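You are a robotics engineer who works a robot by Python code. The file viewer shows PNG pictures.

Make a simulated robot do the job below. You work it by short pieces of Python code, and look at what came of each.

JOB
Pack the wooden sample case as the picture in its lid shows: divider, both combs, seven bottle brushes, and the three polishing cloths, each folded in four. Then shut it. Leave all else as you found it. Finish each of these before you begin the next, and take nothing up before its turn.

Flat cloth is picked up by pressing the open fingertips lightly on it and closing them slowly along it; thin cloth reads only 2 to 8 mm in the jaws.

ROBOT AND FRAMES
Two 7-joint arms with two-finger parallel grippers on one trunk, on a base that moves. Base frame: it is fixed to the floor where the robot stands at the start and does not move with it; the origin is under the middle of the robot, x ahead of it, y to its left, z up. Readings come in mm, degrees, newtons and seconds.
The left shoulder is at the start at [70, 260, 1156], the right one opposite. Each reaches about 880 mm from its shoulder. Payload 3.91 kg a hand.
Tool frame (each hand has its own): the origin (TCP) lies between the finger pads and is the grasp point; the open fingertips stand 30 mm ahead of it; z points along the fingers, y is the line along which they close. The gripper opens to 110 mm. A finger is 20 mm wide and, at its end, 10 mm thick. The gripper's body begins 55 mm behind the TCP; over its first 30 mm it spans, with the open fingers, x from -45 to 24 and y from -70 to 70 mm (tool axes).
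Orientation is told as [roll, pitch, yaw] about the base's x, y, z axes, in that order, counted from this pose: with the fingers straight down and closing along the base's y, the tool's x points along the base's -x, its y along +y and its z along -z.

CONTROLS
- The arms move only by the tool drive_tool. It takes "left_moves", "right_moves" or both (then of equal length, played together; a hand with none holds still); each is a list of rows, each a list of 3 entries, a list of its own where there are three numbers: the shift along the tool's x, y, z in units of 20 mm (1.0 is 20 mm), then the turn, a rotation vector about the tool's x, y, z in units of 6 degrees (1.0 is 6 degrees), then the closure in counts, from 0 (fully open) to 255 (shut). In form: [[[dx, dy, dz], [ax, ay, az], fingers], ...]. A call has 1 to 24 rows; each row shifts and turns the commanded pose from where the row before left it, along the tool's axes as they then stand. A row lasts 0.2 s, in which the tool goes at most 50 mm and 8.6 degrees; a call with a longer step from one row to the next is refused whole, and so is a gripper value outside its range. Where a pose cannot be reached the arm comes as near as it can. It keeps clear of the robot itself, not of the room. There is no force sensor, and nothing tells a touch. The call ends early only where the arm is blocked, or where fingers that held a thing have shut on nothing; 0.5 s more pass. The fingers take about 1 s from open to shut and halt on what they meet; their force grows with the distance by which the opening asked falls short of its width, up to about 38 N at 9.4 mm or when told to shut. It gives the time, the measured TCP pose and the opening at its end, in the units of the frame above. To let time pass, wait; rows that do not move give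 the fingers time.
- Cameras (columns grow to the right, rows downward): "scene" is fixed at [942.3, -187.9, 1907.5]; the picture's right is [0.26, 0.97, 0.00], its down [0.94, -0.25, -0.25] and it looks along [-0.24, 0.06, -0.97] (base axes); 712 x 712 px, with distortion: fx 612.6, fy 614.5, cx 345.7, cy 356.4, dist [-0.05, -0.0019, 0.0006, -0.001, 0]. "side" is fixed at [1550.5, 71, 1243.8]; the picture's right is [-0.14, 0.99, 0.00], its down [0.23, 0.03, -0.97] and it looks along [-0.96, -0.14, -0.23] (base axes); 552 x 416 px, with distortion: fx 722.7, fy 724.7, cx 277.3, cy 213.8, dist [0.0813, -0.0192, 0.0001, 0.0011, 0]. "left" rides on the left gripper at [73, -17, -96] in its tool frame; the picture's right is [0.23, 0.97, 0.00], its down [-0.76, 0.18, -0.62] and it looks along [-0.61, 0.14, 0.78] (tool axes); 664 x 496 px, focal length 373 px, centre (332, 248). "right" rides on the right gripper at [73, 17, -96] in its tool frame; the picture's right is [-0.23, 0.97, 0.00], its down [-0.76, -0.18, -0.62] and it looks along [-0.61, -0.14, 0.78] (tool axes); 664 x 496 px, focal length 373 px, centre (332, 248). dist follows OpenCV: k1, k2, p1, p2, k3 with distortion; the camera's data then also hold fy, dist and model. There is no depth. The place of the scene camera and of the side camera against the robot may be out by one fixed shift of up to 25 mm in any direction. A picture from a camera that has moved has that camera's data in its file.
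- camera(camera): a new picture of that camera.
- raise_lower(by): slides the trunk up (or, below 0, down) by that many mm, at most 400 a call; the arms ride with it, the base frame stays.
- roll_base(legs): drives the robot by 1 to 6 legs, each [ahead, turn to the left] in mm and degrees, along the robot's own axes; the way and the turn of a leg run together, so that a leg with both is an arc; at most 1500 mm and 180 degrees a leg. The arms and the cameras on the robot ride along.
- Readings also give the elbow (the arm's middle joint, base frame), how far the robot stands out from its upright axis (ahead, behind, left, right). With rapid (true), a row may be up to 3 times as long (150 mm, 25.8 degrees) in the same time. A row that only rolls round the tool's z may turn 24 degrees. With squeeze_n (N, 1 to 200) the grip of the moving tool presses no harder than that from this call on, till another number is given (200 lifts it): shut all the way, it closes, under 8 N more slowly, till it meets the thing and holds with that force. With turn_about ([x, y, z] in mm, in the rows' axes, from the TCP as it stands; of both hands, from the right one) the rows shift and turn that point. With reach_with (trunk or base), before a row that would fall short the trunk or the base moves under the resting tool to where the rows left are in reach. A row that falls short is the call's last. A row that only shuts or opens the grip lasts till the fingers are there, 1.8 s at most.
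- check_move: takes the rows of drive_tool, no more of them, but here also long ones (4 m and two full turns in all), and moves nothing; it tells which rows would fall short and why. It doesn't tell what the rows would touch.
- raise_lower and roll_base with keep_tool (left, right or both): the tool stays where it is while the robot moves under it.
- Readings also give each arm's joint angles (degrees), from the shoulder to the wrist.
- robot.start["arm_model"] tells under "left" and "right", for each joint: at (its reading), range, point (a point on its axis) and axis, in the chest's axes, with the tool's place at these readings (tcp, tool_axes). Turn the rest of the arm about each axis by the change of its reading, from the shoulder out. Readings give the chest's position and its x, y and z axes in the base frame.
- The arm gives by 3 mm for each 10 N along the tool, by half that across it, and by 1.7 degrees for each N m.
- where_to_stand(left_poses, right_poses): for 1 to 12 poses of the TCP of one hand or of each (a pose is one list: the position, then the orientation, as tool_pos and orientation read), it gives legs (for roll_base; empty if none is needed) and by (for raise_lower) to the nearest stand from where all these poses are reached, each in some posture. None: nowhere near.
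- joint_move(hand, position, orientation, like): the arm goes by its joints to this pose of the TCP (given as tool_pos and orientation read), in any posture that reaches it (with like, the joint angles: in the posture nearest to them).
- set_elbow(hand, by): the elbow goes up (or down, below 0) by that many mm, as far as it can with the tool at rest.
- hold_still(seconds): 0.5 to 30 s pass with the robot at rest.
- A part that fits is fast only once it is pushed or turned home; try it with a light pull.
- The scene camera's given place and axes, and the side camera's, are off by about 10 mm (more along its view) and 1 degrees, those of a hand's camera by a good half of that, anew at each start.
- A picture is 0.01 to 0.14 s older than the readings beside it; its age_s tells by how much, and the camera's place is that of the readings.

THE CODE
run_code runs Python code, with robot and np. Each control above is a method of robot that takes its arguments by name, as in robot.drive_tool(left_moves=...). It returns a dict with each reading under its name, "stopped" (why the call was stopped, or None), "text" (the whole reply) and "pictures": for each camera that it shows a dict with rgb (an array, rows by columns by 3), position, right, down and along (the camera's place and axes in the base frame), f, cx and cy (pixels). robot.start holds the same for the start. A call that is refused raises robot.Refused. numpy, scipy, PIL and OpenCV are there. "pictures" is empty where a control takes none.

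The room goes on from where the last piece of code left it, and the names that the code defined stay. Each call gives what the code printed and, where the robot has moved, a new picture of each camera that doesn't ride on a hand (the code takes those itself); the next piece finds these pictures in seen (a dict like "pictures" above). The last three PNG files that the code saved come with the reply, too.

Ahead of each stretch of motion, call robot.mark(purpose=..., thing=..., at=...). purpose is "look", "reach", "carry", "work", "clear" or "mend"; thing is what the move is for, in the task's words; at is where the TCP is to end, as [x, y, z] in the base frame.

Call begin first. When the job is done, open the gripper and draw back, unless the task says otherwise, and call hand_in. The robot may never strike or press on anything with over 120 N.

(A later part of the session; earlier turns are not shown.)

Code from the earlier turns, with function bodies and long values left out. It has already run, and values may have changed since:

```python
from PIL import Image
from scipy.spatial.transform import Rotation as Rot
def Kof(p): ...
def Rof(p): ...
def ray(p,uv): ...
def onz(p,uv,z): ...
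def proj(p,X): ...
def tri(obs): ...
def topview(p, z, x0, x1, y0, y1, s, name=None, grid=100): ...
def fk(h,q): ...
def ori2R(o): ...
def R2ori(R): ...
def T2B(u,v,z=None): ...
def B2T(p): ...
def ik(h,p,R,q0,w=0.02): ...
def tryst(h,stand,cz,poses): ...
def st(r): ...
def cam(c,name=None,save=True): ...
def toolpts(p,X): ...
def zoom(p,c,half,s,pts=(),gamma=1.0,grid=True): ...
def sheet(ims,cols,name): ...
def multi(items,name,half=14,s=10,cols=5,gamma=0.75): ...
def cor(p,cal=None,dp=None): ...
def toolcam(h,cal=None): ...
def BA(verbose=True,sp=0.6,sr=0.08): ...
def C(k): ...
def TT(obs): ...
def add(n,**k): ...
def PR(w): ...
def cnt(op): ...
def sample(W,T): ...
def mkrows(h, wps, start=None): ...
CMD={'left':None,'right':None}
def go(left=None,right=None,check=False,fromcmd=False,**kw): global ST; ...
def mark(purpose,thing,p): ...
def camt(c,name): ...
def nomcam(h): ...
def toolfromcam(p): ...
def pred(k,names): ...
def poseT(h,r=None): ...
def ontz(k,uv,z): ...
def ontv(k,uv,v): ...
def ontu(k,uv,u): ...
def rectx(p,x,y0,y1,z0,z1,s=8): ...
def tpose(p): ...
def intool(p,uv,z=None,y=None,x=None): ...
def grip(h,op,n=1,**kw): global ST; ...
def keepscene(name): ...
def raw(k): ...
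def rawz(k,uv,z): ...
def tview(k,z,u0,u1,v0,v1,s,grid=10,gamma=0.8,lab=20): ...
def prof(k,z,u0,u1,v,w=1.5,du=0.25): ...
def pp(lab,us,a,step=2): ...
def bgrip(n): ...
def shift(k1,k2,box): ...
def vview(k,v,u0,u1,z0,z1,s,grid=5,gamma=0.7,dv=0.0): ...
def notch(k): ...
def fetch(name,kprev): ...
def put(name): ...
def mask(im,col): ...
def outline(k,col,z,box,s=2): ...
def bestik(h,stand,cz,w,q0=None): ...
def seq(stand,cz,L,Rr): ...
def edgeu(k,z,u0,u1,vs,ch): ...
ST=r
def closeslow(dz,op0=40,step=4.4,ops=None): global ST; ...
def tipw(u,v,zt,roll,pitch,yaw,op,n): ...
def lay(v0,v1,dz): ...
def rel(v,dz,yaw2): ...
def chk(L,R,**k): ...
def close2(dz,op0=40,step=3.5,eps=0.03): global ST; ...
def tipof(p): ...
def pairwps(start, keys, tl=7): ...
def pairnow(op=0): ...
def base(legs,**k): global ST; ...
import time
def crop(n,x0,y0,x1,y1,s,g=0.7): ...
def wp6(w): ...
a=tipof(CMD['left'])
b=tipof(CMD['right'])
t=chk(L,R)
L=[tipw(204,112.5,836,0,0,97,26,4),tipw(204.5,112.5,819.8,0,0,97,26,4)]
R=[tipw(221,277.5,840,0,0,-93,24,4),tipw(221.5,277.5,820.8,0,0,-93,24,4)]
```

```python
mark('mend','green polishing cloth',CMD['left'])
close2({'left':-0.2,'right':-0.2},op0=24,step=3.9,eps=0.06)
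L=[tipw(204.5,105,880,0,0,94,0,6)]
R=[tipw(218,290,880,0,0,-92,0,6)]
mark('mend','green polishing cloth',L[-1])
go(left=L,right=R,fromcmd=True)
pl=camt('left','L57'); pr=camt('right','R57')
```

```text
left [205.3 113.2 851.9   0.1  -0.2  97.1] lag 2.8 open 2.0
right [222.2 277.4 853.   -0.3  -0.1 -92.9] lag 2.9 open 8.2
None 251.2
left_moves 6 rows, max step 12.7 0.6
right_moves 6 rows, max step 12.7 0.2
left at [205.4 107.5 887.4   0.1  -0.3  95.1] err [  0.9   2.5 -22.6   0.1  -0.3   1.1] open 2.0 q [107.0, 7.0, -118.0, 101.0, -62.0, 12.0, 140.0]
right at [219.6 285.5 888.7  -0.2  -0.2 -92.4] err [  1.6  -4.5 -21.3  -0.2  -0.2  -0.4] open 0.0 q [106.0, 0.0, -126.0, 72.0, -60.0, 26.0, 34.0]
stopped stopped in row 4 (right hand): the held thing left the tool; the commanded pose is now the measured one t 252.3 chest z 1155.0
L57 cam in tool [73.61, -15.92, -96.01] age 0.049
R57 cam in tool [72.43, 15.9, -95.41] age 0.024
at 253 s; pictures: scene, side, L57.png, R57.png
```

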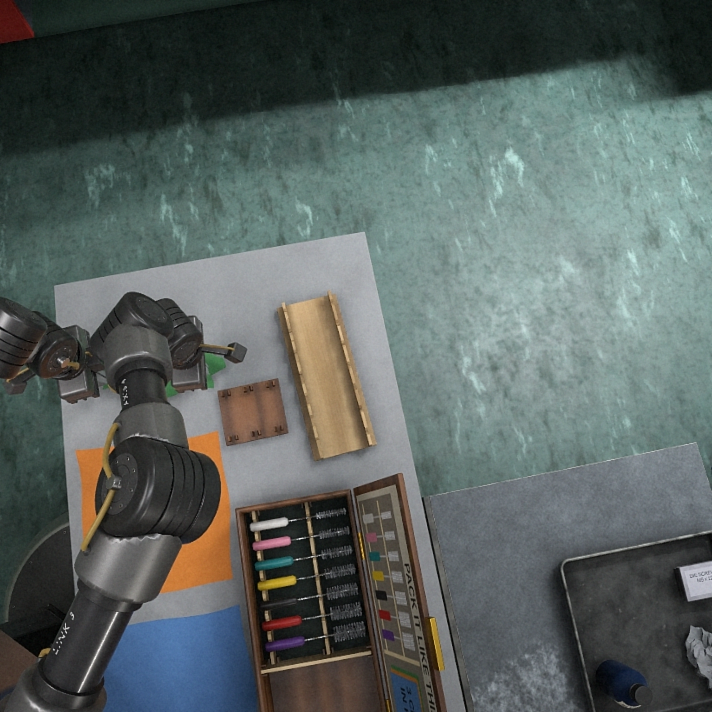

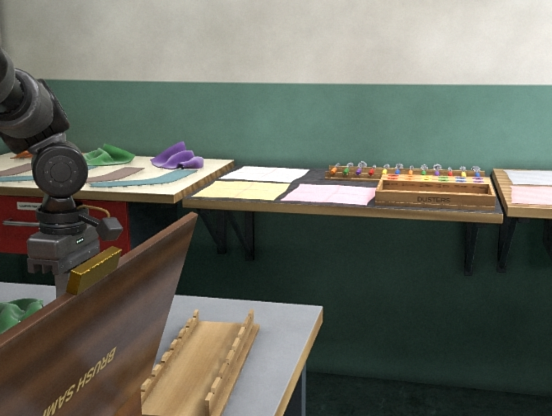

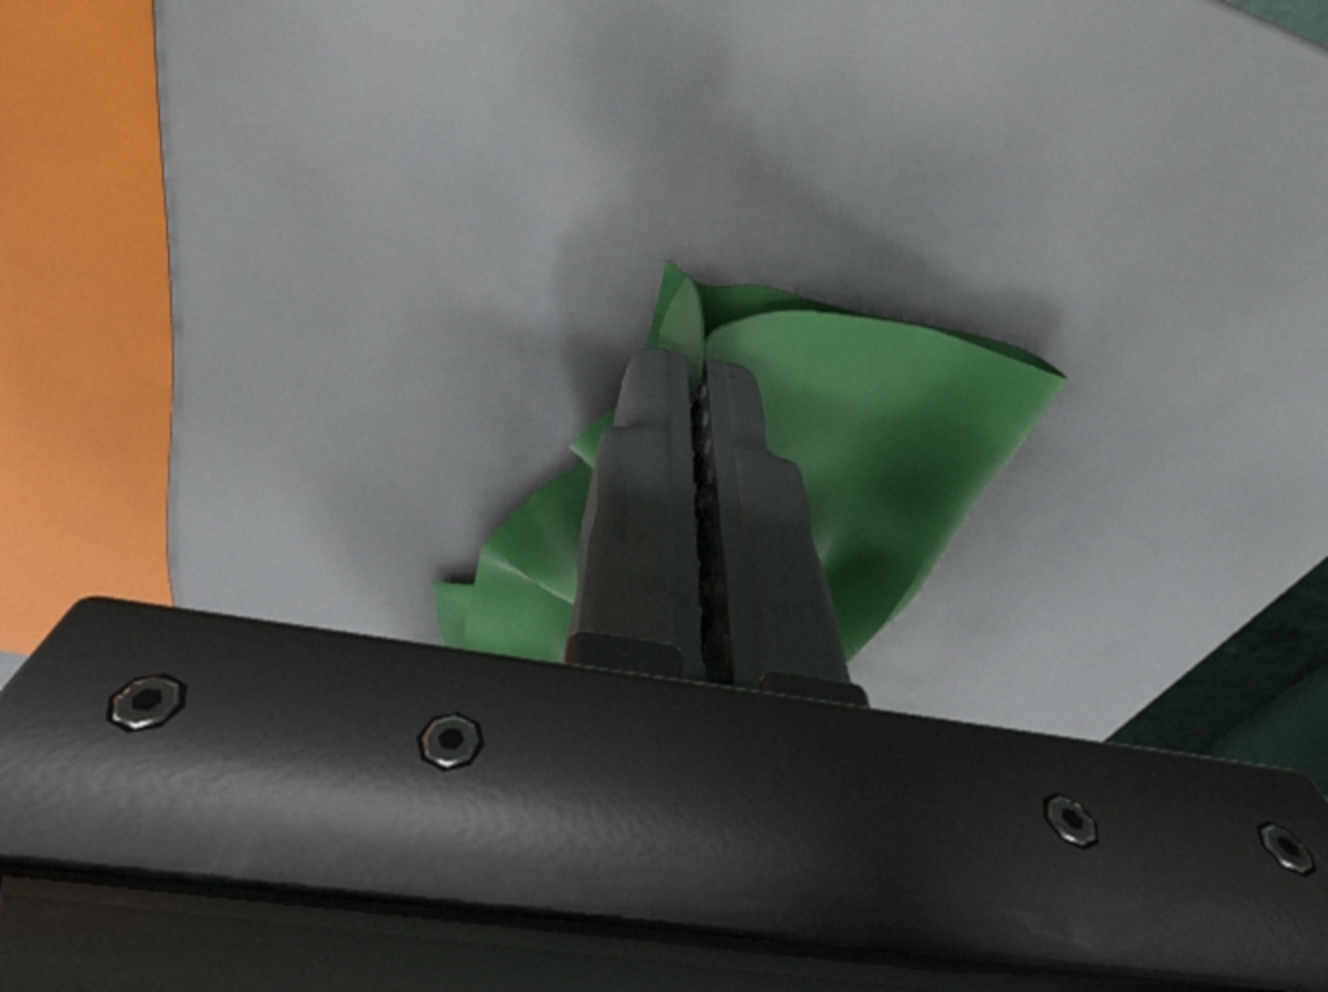

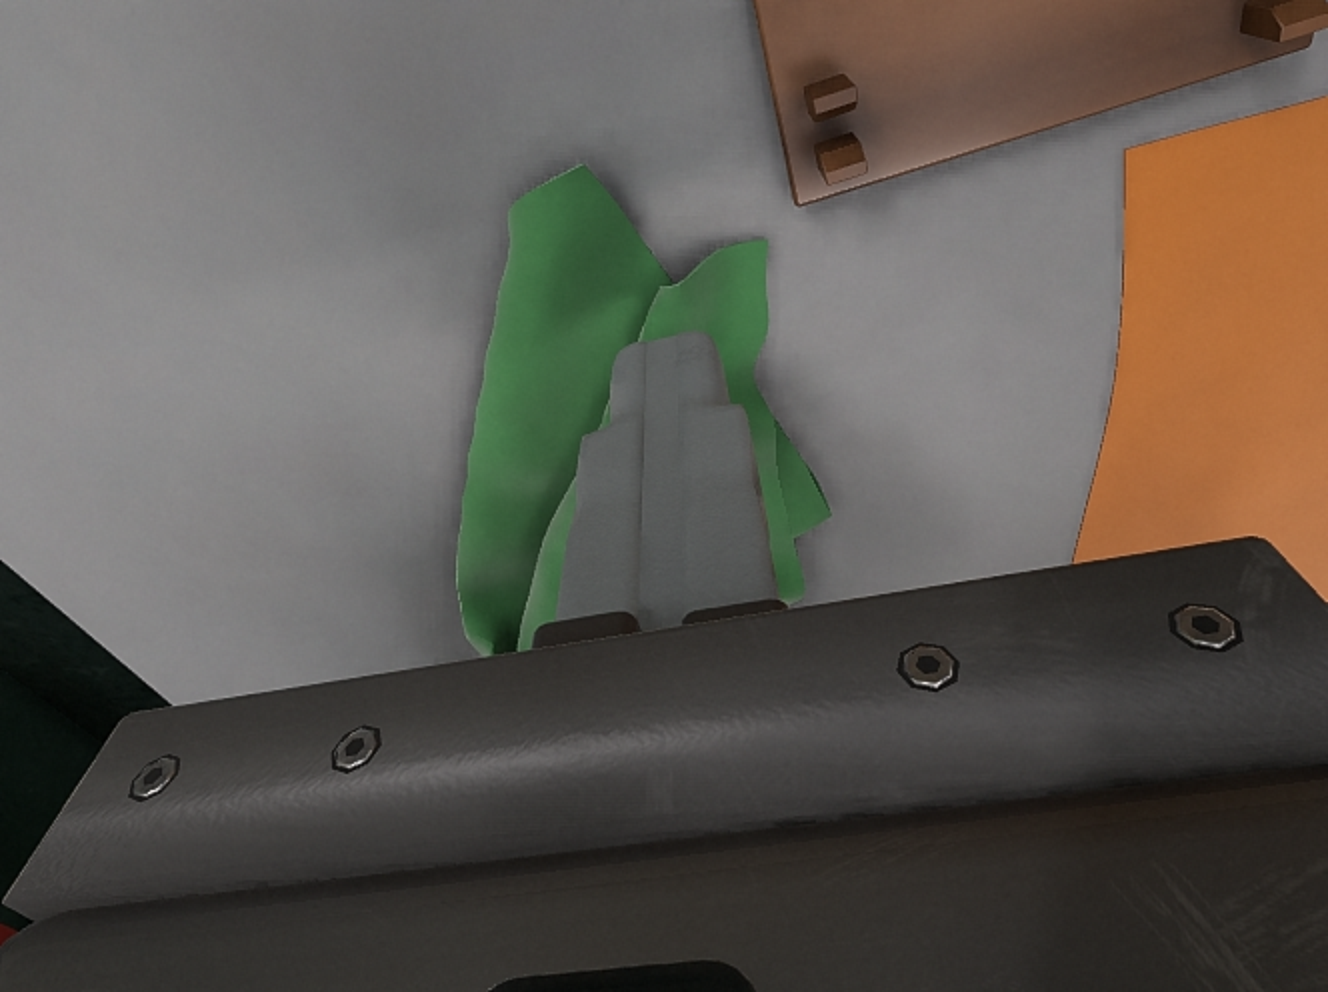

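```python
for h in ('left','right'): CMD[h]=poseT(h)
cam('scene','S57',save=False)
Image.fromarray(np.hstack([tview('R55',824,160,280,200,340,4),tview('R56',822,160,280,200,340,4),tview('R57',824,160,280,200,340,4)])).save('t1.png')
Image.fromarray(crop('R57',280,90,440,290,5)).save('z1.png')
print(ontz('R57',(383.5,120),824), ontz('R57',(330,143.5),826))
```

```text
[243.5 295.1 824. ] [217.9 291.8 826. ]
at 253 s; pictures: t1.png, z1.png
```

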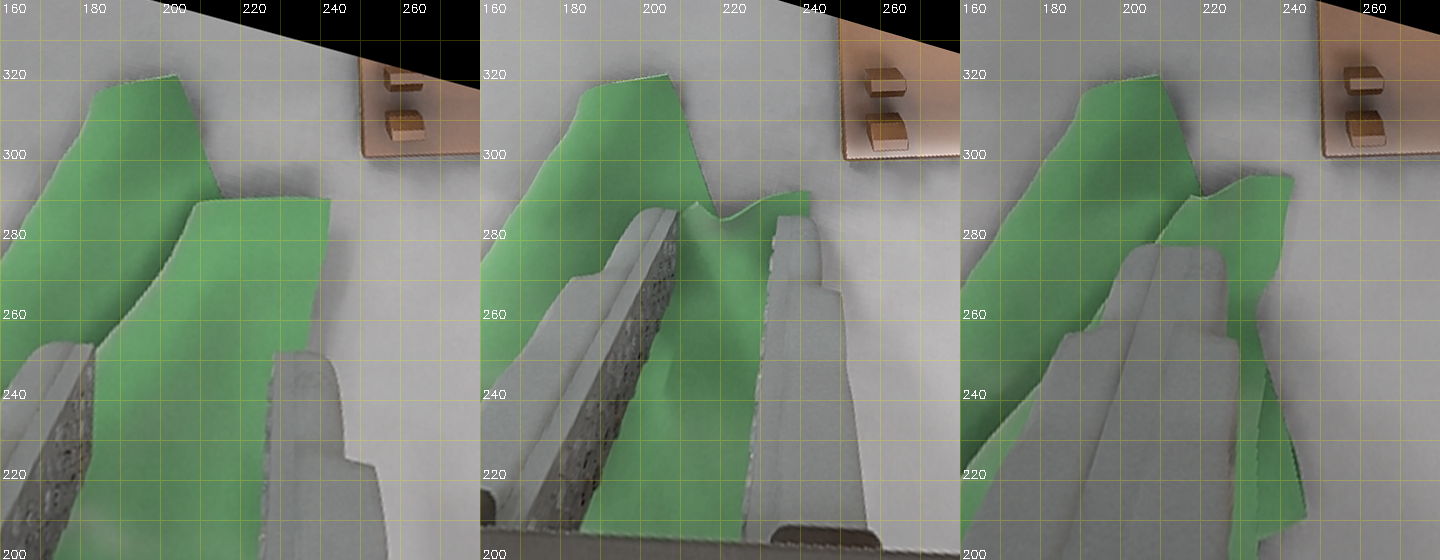

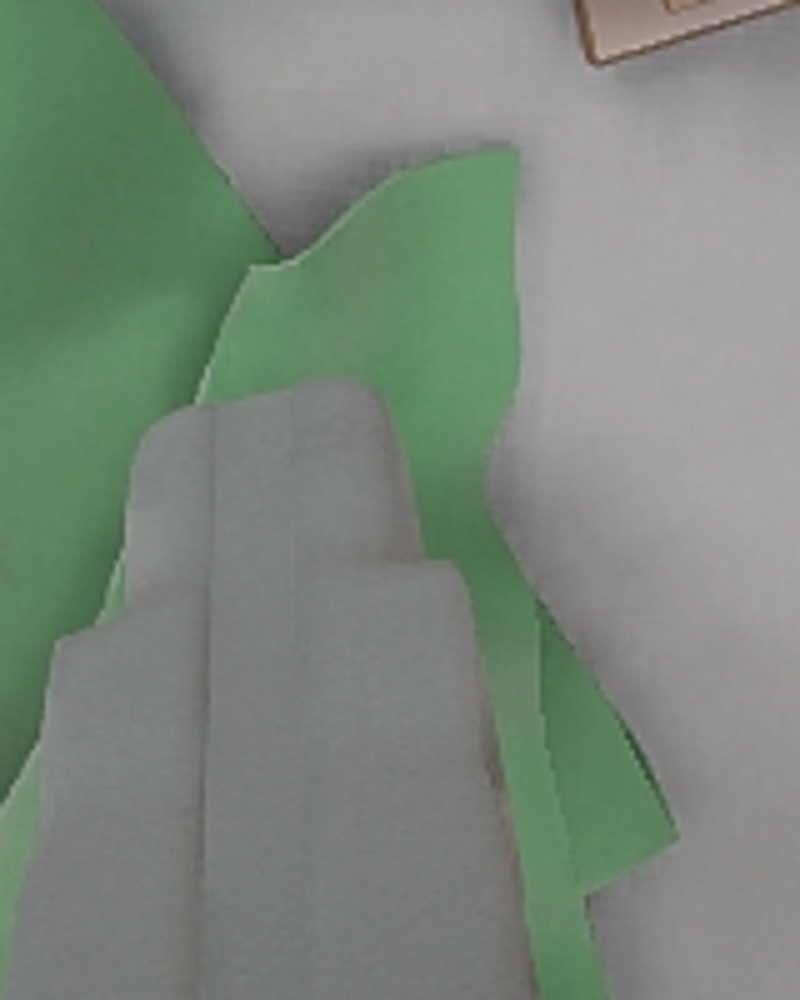

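```python
L=[tipw(170,108,895,0,0,94,0,3),tipw(105,112,905,0,0,92,0,4),tipw(48,116,885,0,0,90,0,4),tipw(44,116,882,0,0,90,0,3)]
R=[tipw(225,275,905,0,0,-92,14,3),tipw(228,220,925,0,0,-92,26,4),tipw(205,140,905,0,0,-90,26,4),tipw(194,113,875,0,0,-90,26,3)]
t=chk(L,R); print(t)
if 'every row' in t:
    mark('mend','green polishing cloth',R[-1])
    go(left=L,right=R,fromcmd=True)
    pl=camt('left','L58'); pr=camt('right','R58')
    Image.fromarray(np.hstack([tview('R58',820,80,320,30,250,2.6),tview('L58',820,80,320,30,250,2.6)])).save('t1.png')
```

```text
every row is in reach
left_moves 14 rows, max step 19.8 0.7
right_moves 14 rows, max step 24.1 0.7
left at [ 43.1 116.6 911.2  -0.1   0.2  90.1] err [-0.9  0.6 -0.8 -0.1  0.2  0.1] open 2.0 q [108.0, 11.0, -126.0, 74.0, -63.0, 26.0, 105.0]
right at [193.1 113.  904.6   0.1   0.  -90. ] err [-0.9 -0.  -0.4  0.1  0.   0. ] open 25.0 q [107.0, -14.0, -116.0, 76.0, -64.0, 23.0, 50.0]
stopped None t 255.7 chest z 1154.9
L58 cam in tool [74.08, -16.23, -96.01] age 0.036
R58 cam in tool [71.87, 16.33, -95.77] age 0.044
at 256 s; pictures: scene, side, L58.png, R58.png, t1.png
```

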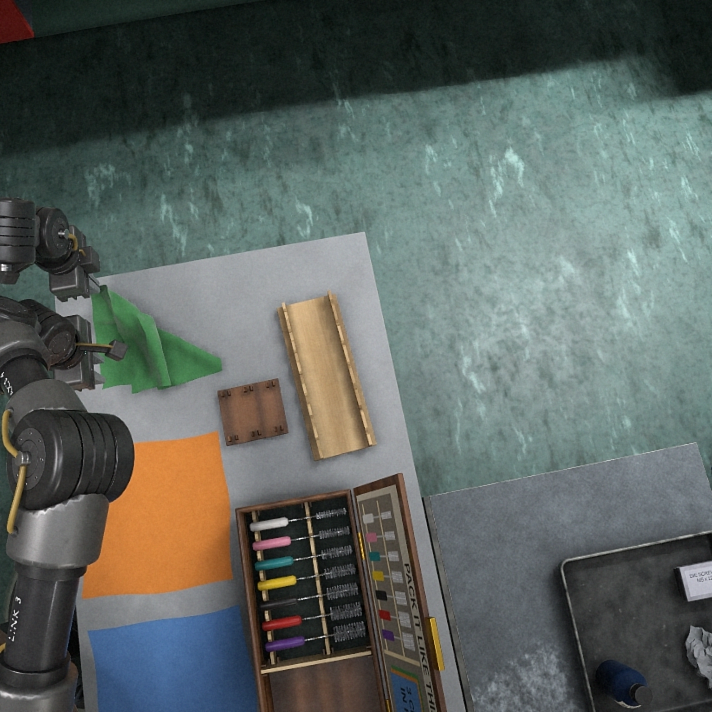

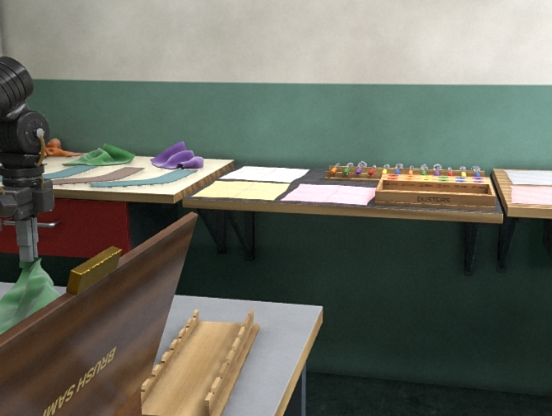

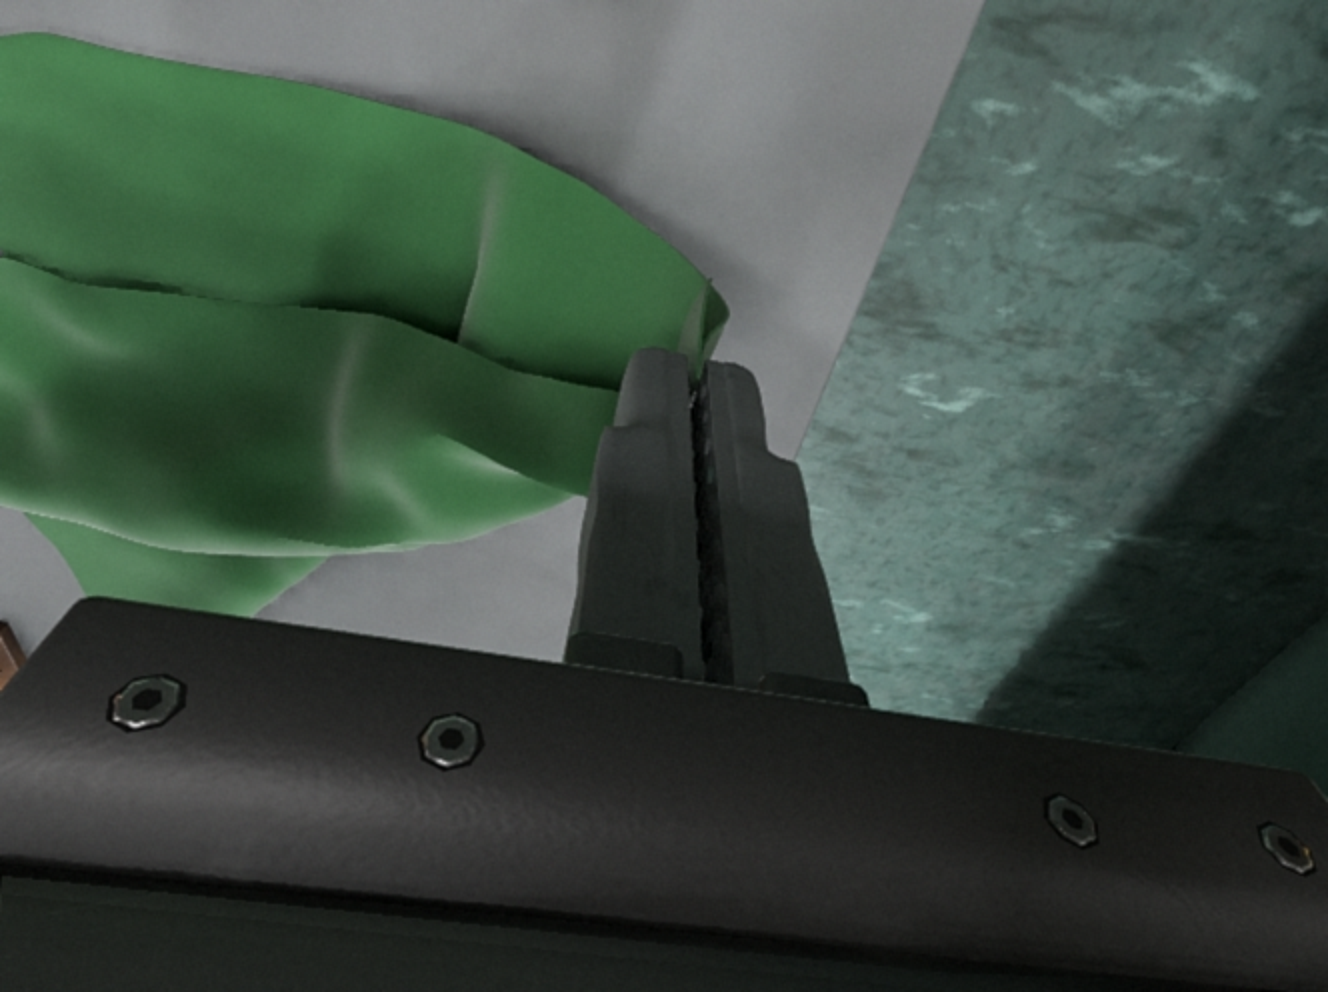

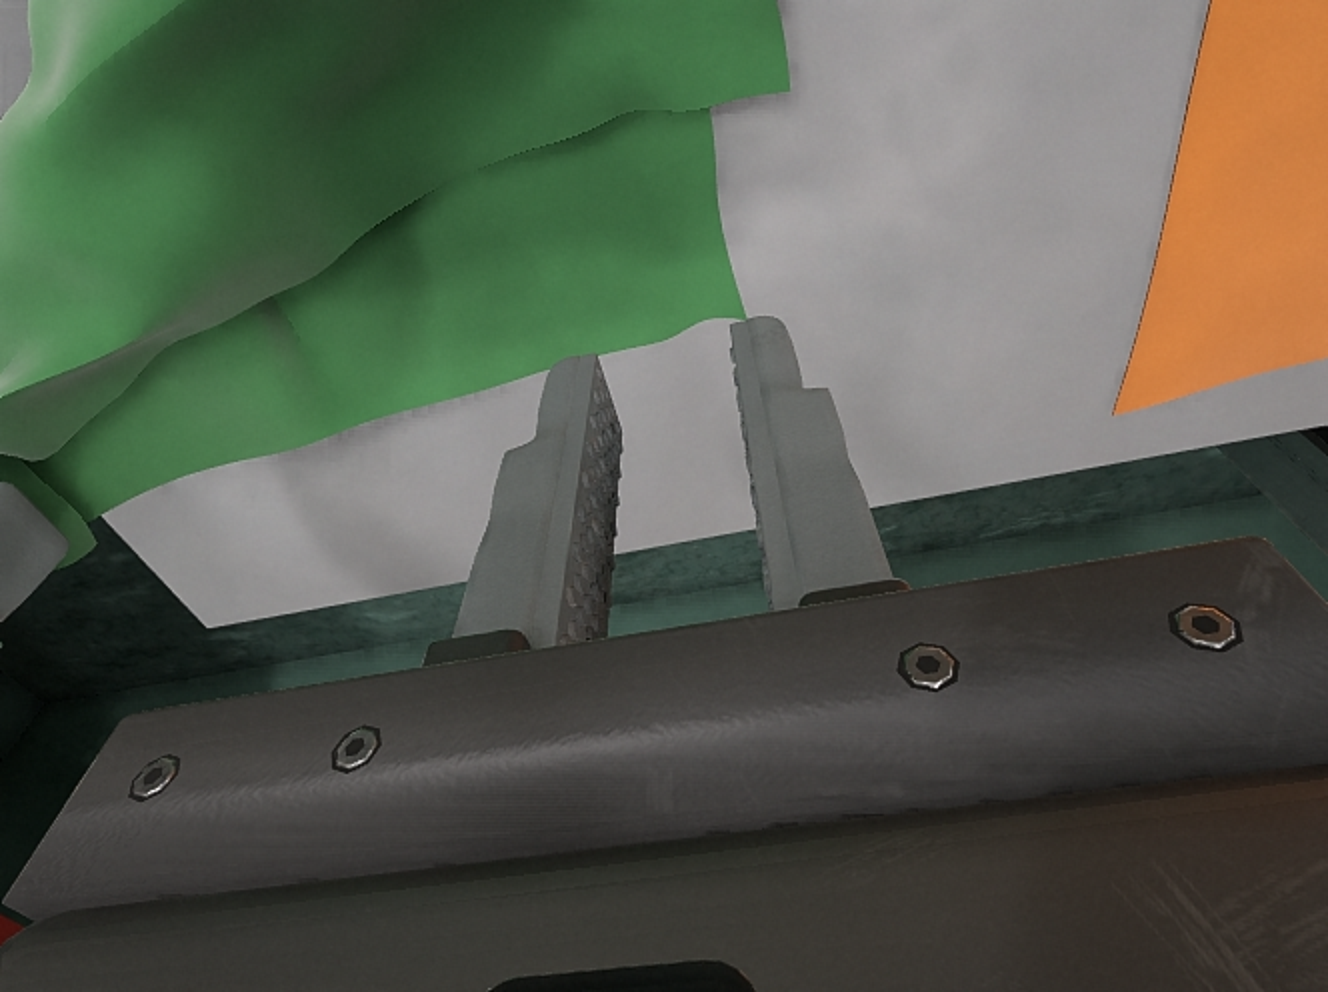

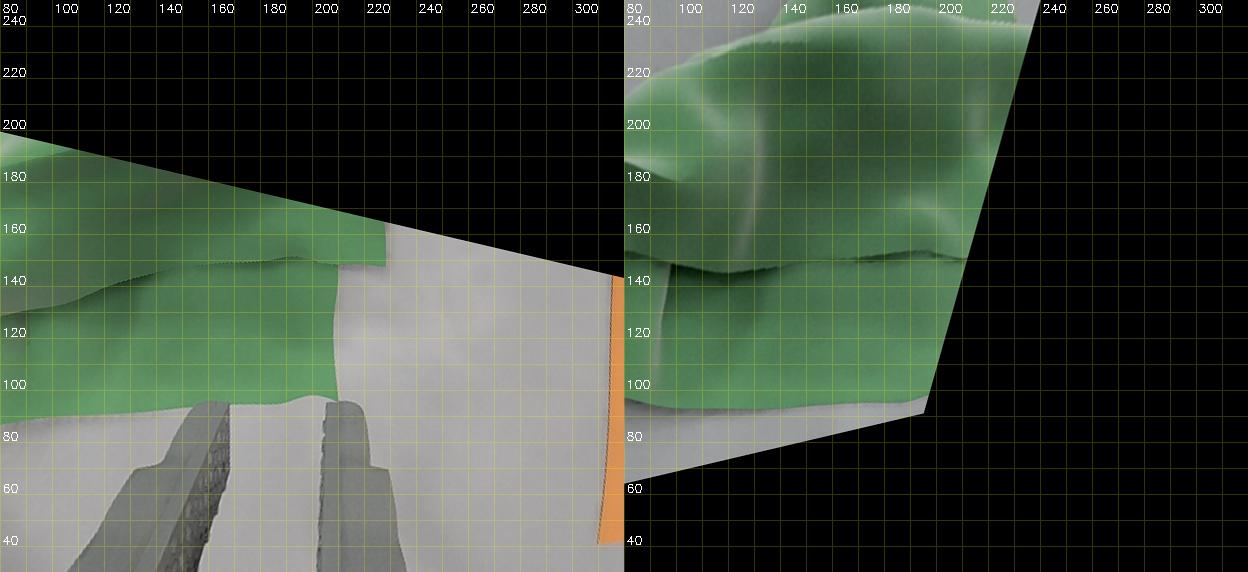

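```python
R=[tipw(188.5,110.5,836,0,0,-90,26,3),tipw(188,110,819.8,0,0,-90,26,4)]
mark('mend','green polishing cloth',R[-1])
go(right=R,fromcmd=True)
lag=poseT('right')[2]-CMD['right'][2]; print('lag',lag)
close2({'right':float(np.clip(lag-2.3,-2,1))},op0=26,step=4.5,eps=0.06)
pr=camt('right','R59')
```

```text
right_moves 7 rows, max step 15.8 0.0
right at [187.6 110.8 851.7  -0.1   0.1 -90. ] err [-0.4  0.8  1.9 -0.1  0.1  0. ] open 25.0 q [101.0, -17.0, -120.0, 72.0, -61.0, 20.0, 50.0]
stopped None t 257.4 chest z 1155.8
lag 1.8999999999999773
right [187.2 110.6 851.8   0.    0.3 -90.1] lag 2.9 open 2.0
None 260.5
R59 cam in tool [72.02, 16.37, -95.62] age 0.049
at 261 s; pictures: scene, side, R59.png
```

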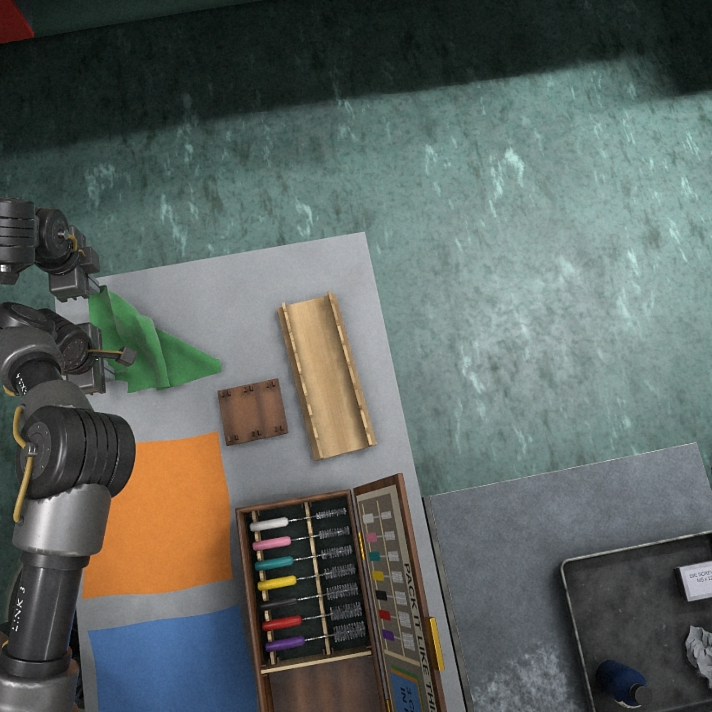

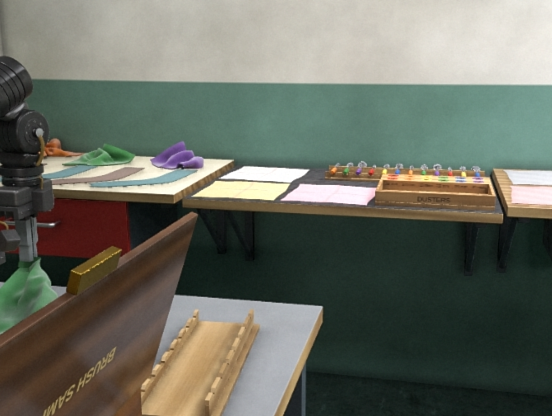

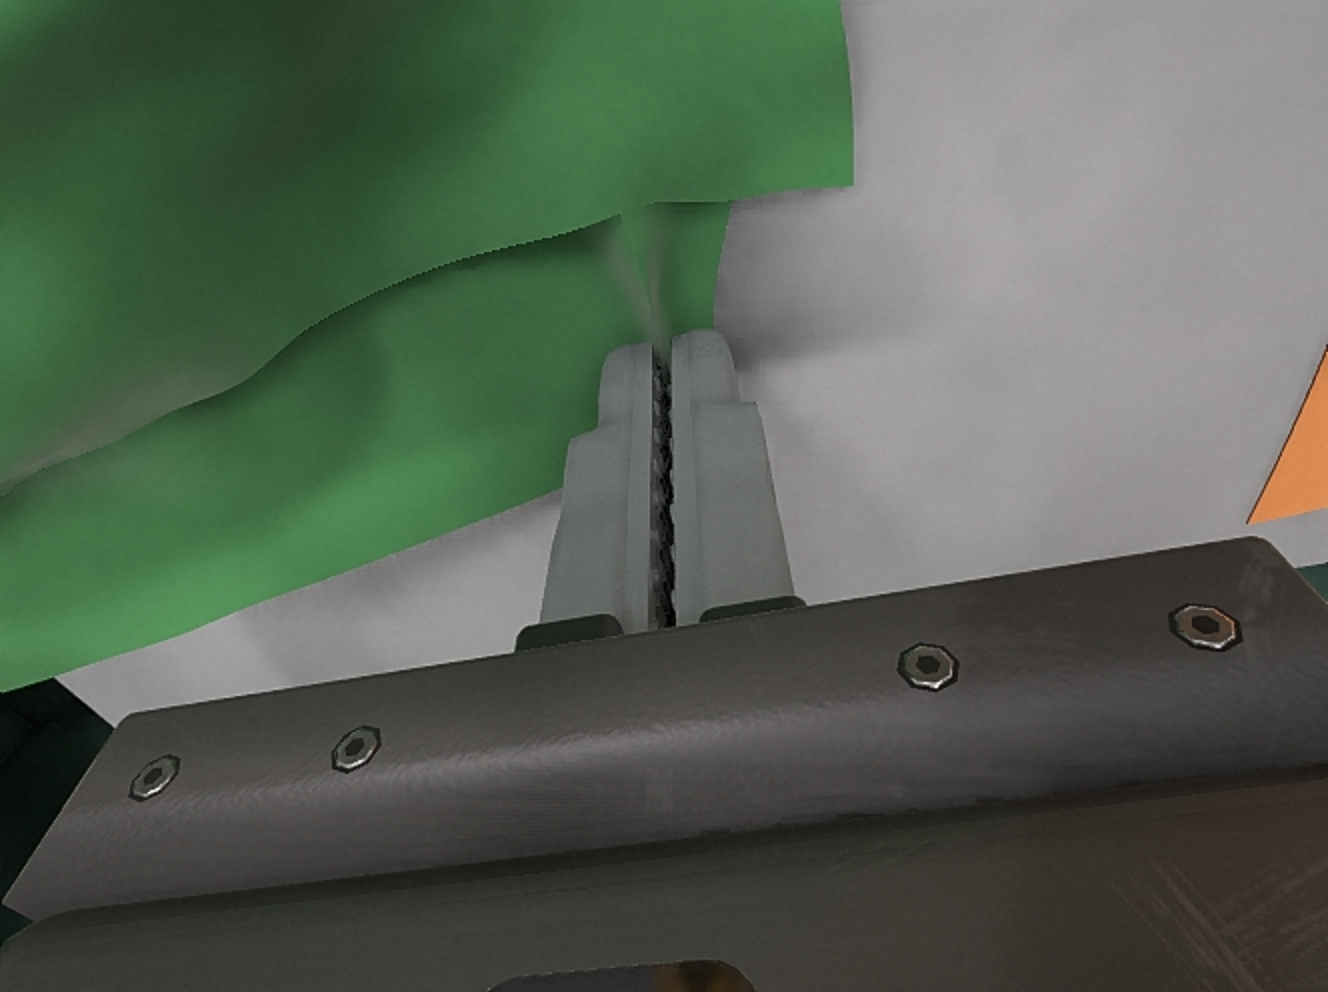

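```python
L=[tipw(55,122,915,0,0,90,0,5),tipw(72,120,1010,0,0,90,0,6),tipw(77,70,1100,0,0,90,0,8)]
R=[tipw(215,120,905,0,0,-90,0,5),tipw(248,120,1010,0,0,-90,0,6),tipw(255,70,1100,0,0,-90,0,8)]
t=chk(L,R); print(t)
if 'every row' in t:
    mark('mend','green polishing cloth',R[-1])
    go(left=L,right=R,fromcmd=True)
    time.sleep(2.4)
    pl=camt('left','L60'); pr=camt('right','R60')
```

```text
every row is in reach
left_moves 19 rows, max step 18.5 0.0
right_moves 19 rows, max step 20.5 0.0
left at [  77.5   70.3 1130.6   -0.3    0.2   90. ] err [ 0.5  0.3  0.7 -0.3  0.2  0. ] open 2.0 q [135.0, 13.0, -128.0, 83.0, -71.0, 46.0, 105.0]
right at [ 254.    70.3 1129.7   -0.1    0.1  -90. ] err [-1.   0.3 -0.3 -0.1  0.1  0. ] open 2.0 q [134.0, -9.0, -103.0, 88.0, -71.0, 44.0, 57.0]
stopped None t 264.8 chest z 1155.0
L60 cam in tool [73.89, -16.28, -95.76] age 0.046
R60 cam in tool [71.88, 16.51, -95.8] age 0.054
at 266 s; pictures: scene, side, L60.png, R60.png
```

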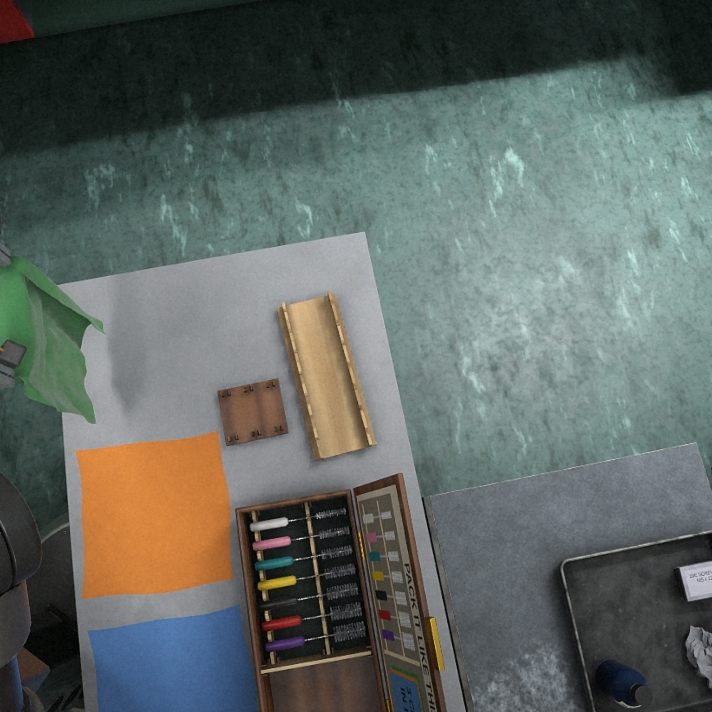

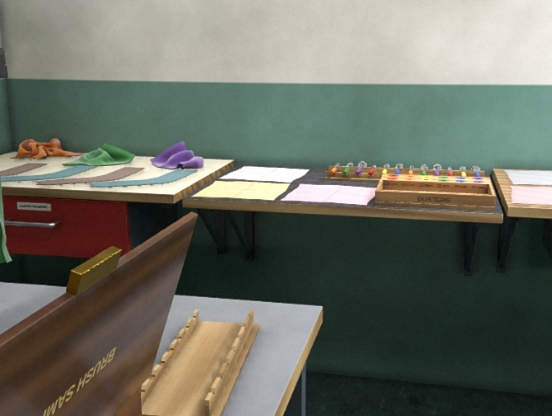

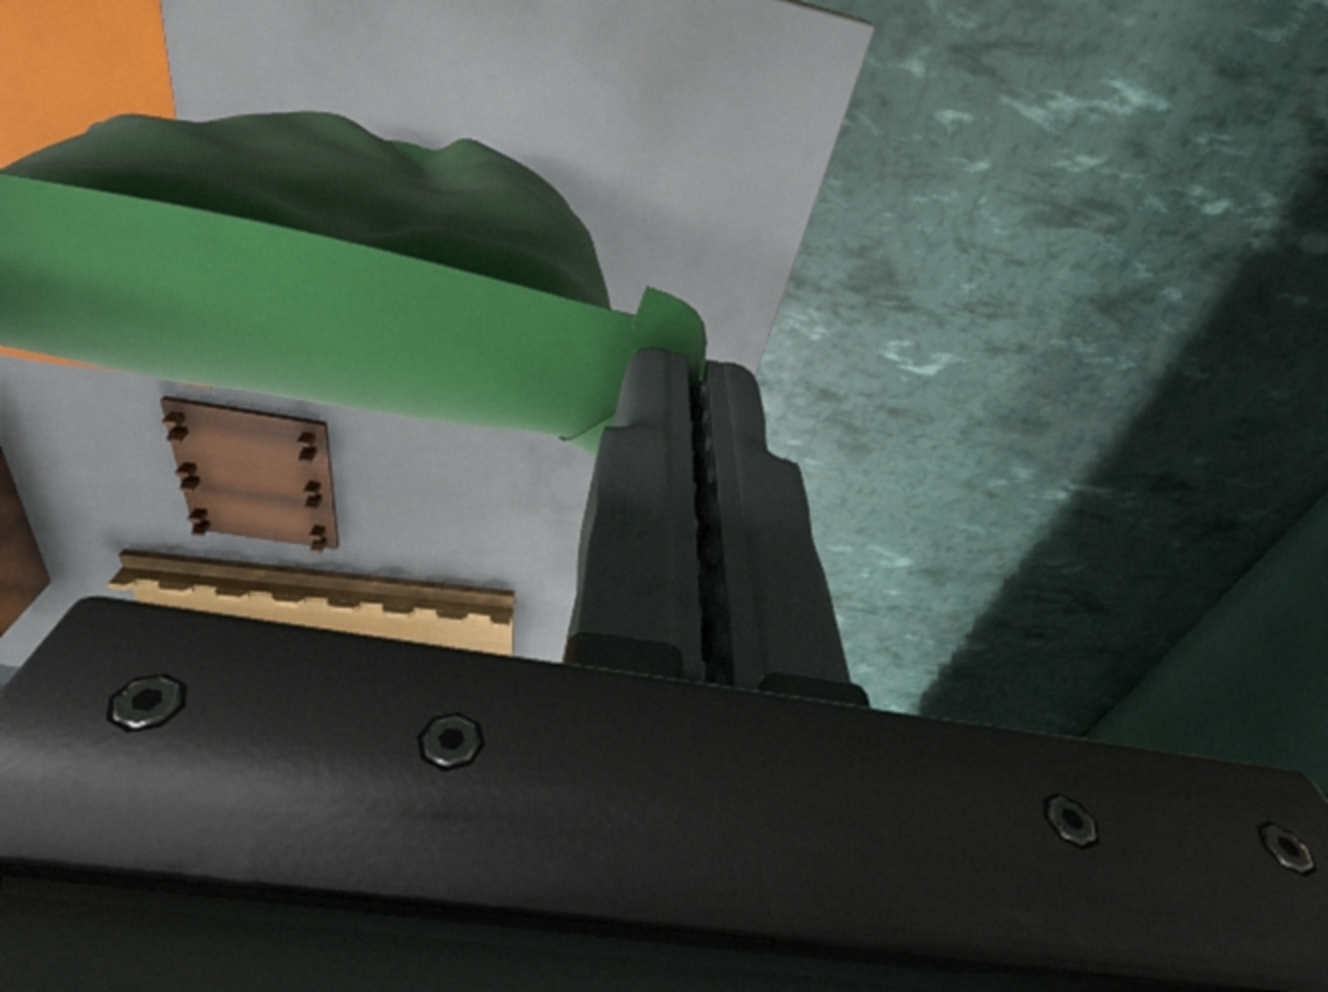

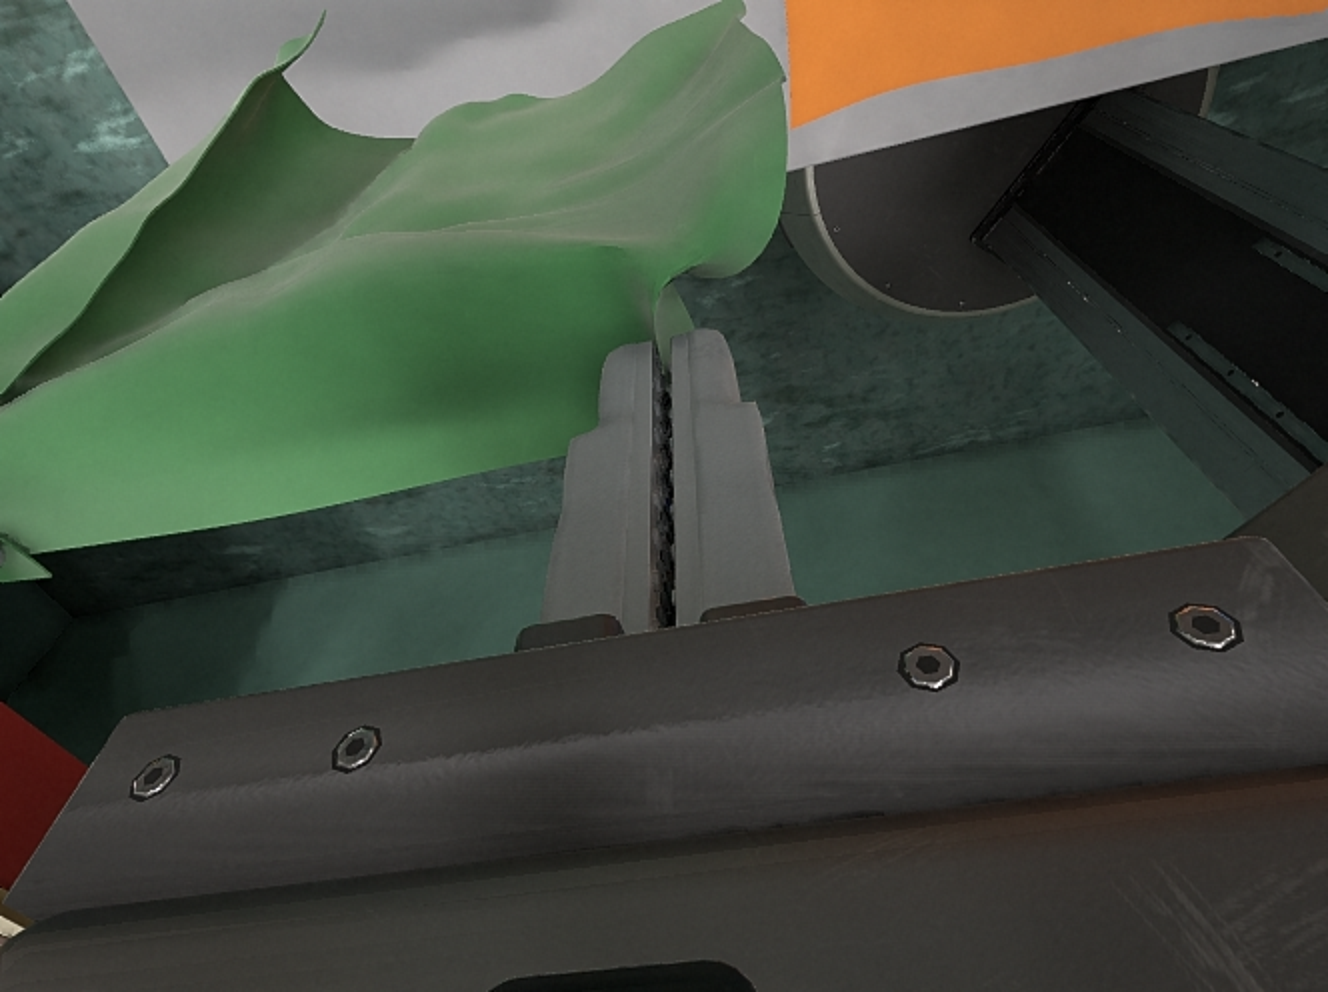

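```python
def laykeys(v0,v1,yl,uL=80,uR=258):
    K=[(v0,1085,10),(v0-12,1050,2),(v0-70,1005,3),(v0-140,935,3),(v0-200,868,3),(v1,831,3)]
    L=[tipw(uL,v,z,0,0,yl,0,n) for v,z,n in K]; R=[tipw(uR,v,z,0,0,-90,0,n) for v,z,n in K]
    return L,R
for yl in (145,130):
    L,R=laykeys(285,55,yl); print(yl,chk(L,R)[:400])
print(ST['left joints allow a turn about the tool\'s z of'] if 'left joints allow a turn about the tool\'s z of' in ST else ST.keys())
```

```text
145 left hand would fall short: row 5, 6, 7, 8, 9 (row 5: joint 3 at its end (1 is at the shoulder); short by 4.0 mm and 1.0 degrees; another posture of the arm reaches the last pose; with reach_with the robot looks for a place from which the rows are in reach)
130 left hand would fall short: row 5, 6, 7, 8, 9 (row 5: joint 3 at its end (1 is at the shoulder); short by 4.0 mm and 1.0 degrees; another posture of the arm reaches the last pose; with reach_with the robot looks for a place from which the rows are in reach)
[290.0, -70.0]
at 266 s; pictures: scene, side
```

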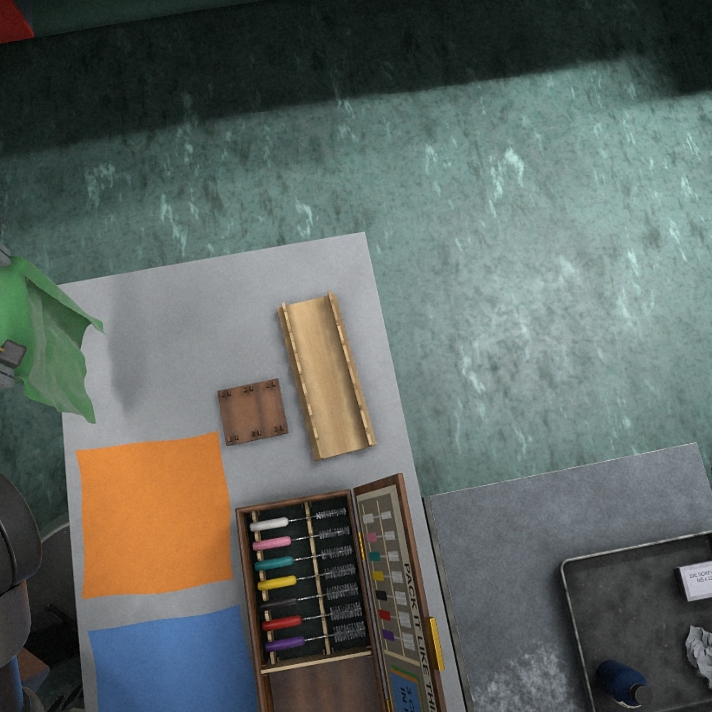

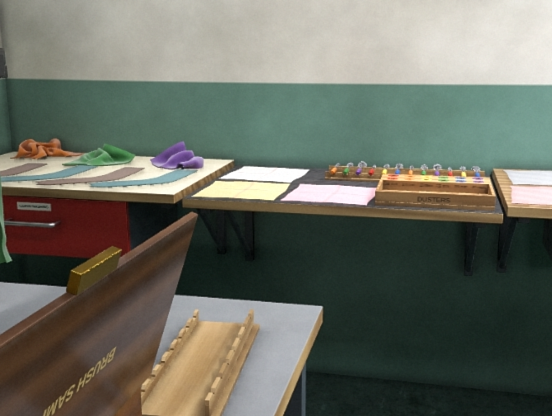

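```python
def leanw(u,v,zt,yaw,ang,az,op,n):
    # fingertips lean by ang towards azimuth az (table frame)
    ax=np.array([np.sin(np.radians(az)),-np.cos(np.radians(az)),0])
    R=Rot.from_rotvec(np.radians(ang)*ax).as_matrix()@ori2R((0,0,yaw))
    o=R2ori(R); return tipw(u,v,zt,o[0],o[1],o[2],op,n)
print(ori2R(leanw(0,0,0,0,20,90,0,1)[3:6])[:,2])
def laykeys(v0,v1,yl,ln,uL=84,uR=262):
    K=[(v0,1085,1,10),(v0-12,1048,1,2),(v0-62,1003,.9,3),(v0-125,937,.6,3),(v0-182,870,.3,3),(v1,831,0.2,3)]
    L=[leanw(uL,v,z,yl,ln*f,130,0,n) for v,z,f,n in K]; R=[leanw(uR,v,z,-90,0,90,0,n) for v,z,f,n in K]
    return L,R
for yl,ln in ((140,15),(140,25),(125,25)):
    L,R=laykeys(268,52,yl,ln); print(yl,ln,chk(L,R)[:300])
```

```text
[ 0.   0.3 -0.9]
140 15 every row is in reach
140 25 every row is in reach
125 25 every row is in reach
at 266 s; pictures: scene, side
```

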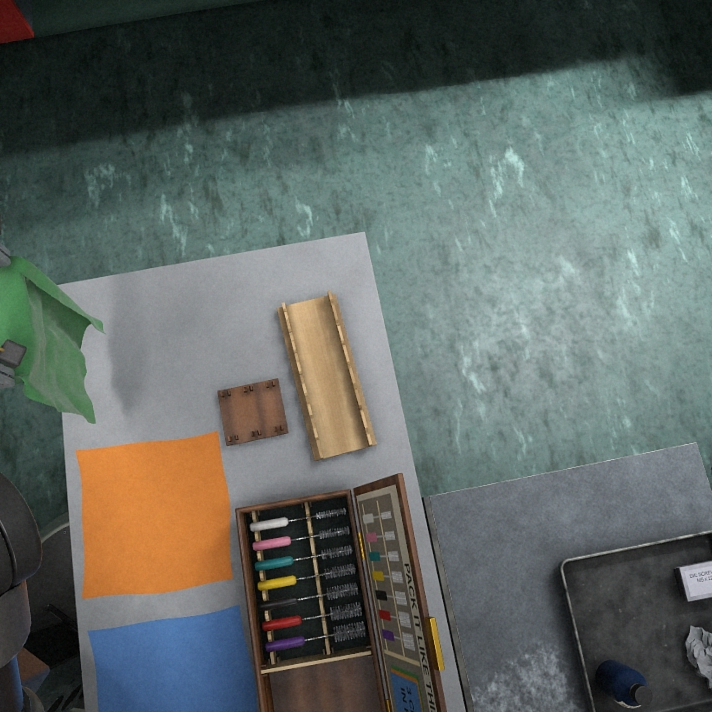

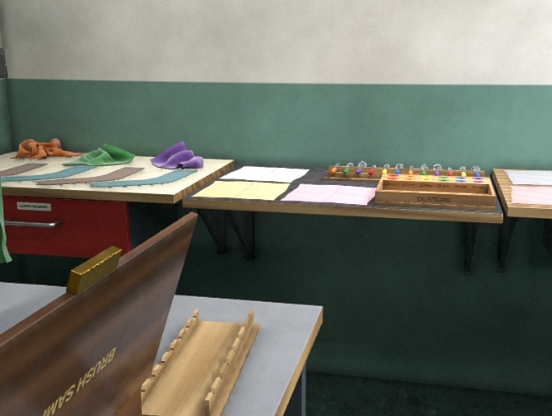

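```python
L,R=laykeys(262,46,140,15)
mark('mend','green polishing cloth',L[0])
go(left=L[:1],right=R[:1],fromcmd=True)
time.sleep(2.4)
pl=camt('left','L61'); pr=camt('right','R61')
```

```text
left_moves 10 rows, max step 23.4 6.5
right_moves 10 rows, max step 24.1 0.0
left at [  92.   256.9 1113.5   -2.9  -13.9  139.8] err [ 3.   0.8 -0.5 -0.2  0.9 -0.5] open 2.5 q [120.0, -12.0, -124.0, 41.0, -74.0, 40.0, 146.0]
right at [ 260.1  262.1 1114.9   -0.4   -0.2  -89.8] err [-1.9  0.1 -0.1 -0.4 -0.2  0.2] open 2.0 q [131.0, 3.0, -121.0, 80.0, -70.0, 45.0, 32.0]
stopped None t 268.4 chest z 1155.6
L61 cam in tool [73.3, -14.83, -96.22] age 0.034
R61 cam in tool [71.31, 16.16, -95.96] age 0.042
at 270 s; pictures: scene, side, L61.png, R61.png
```

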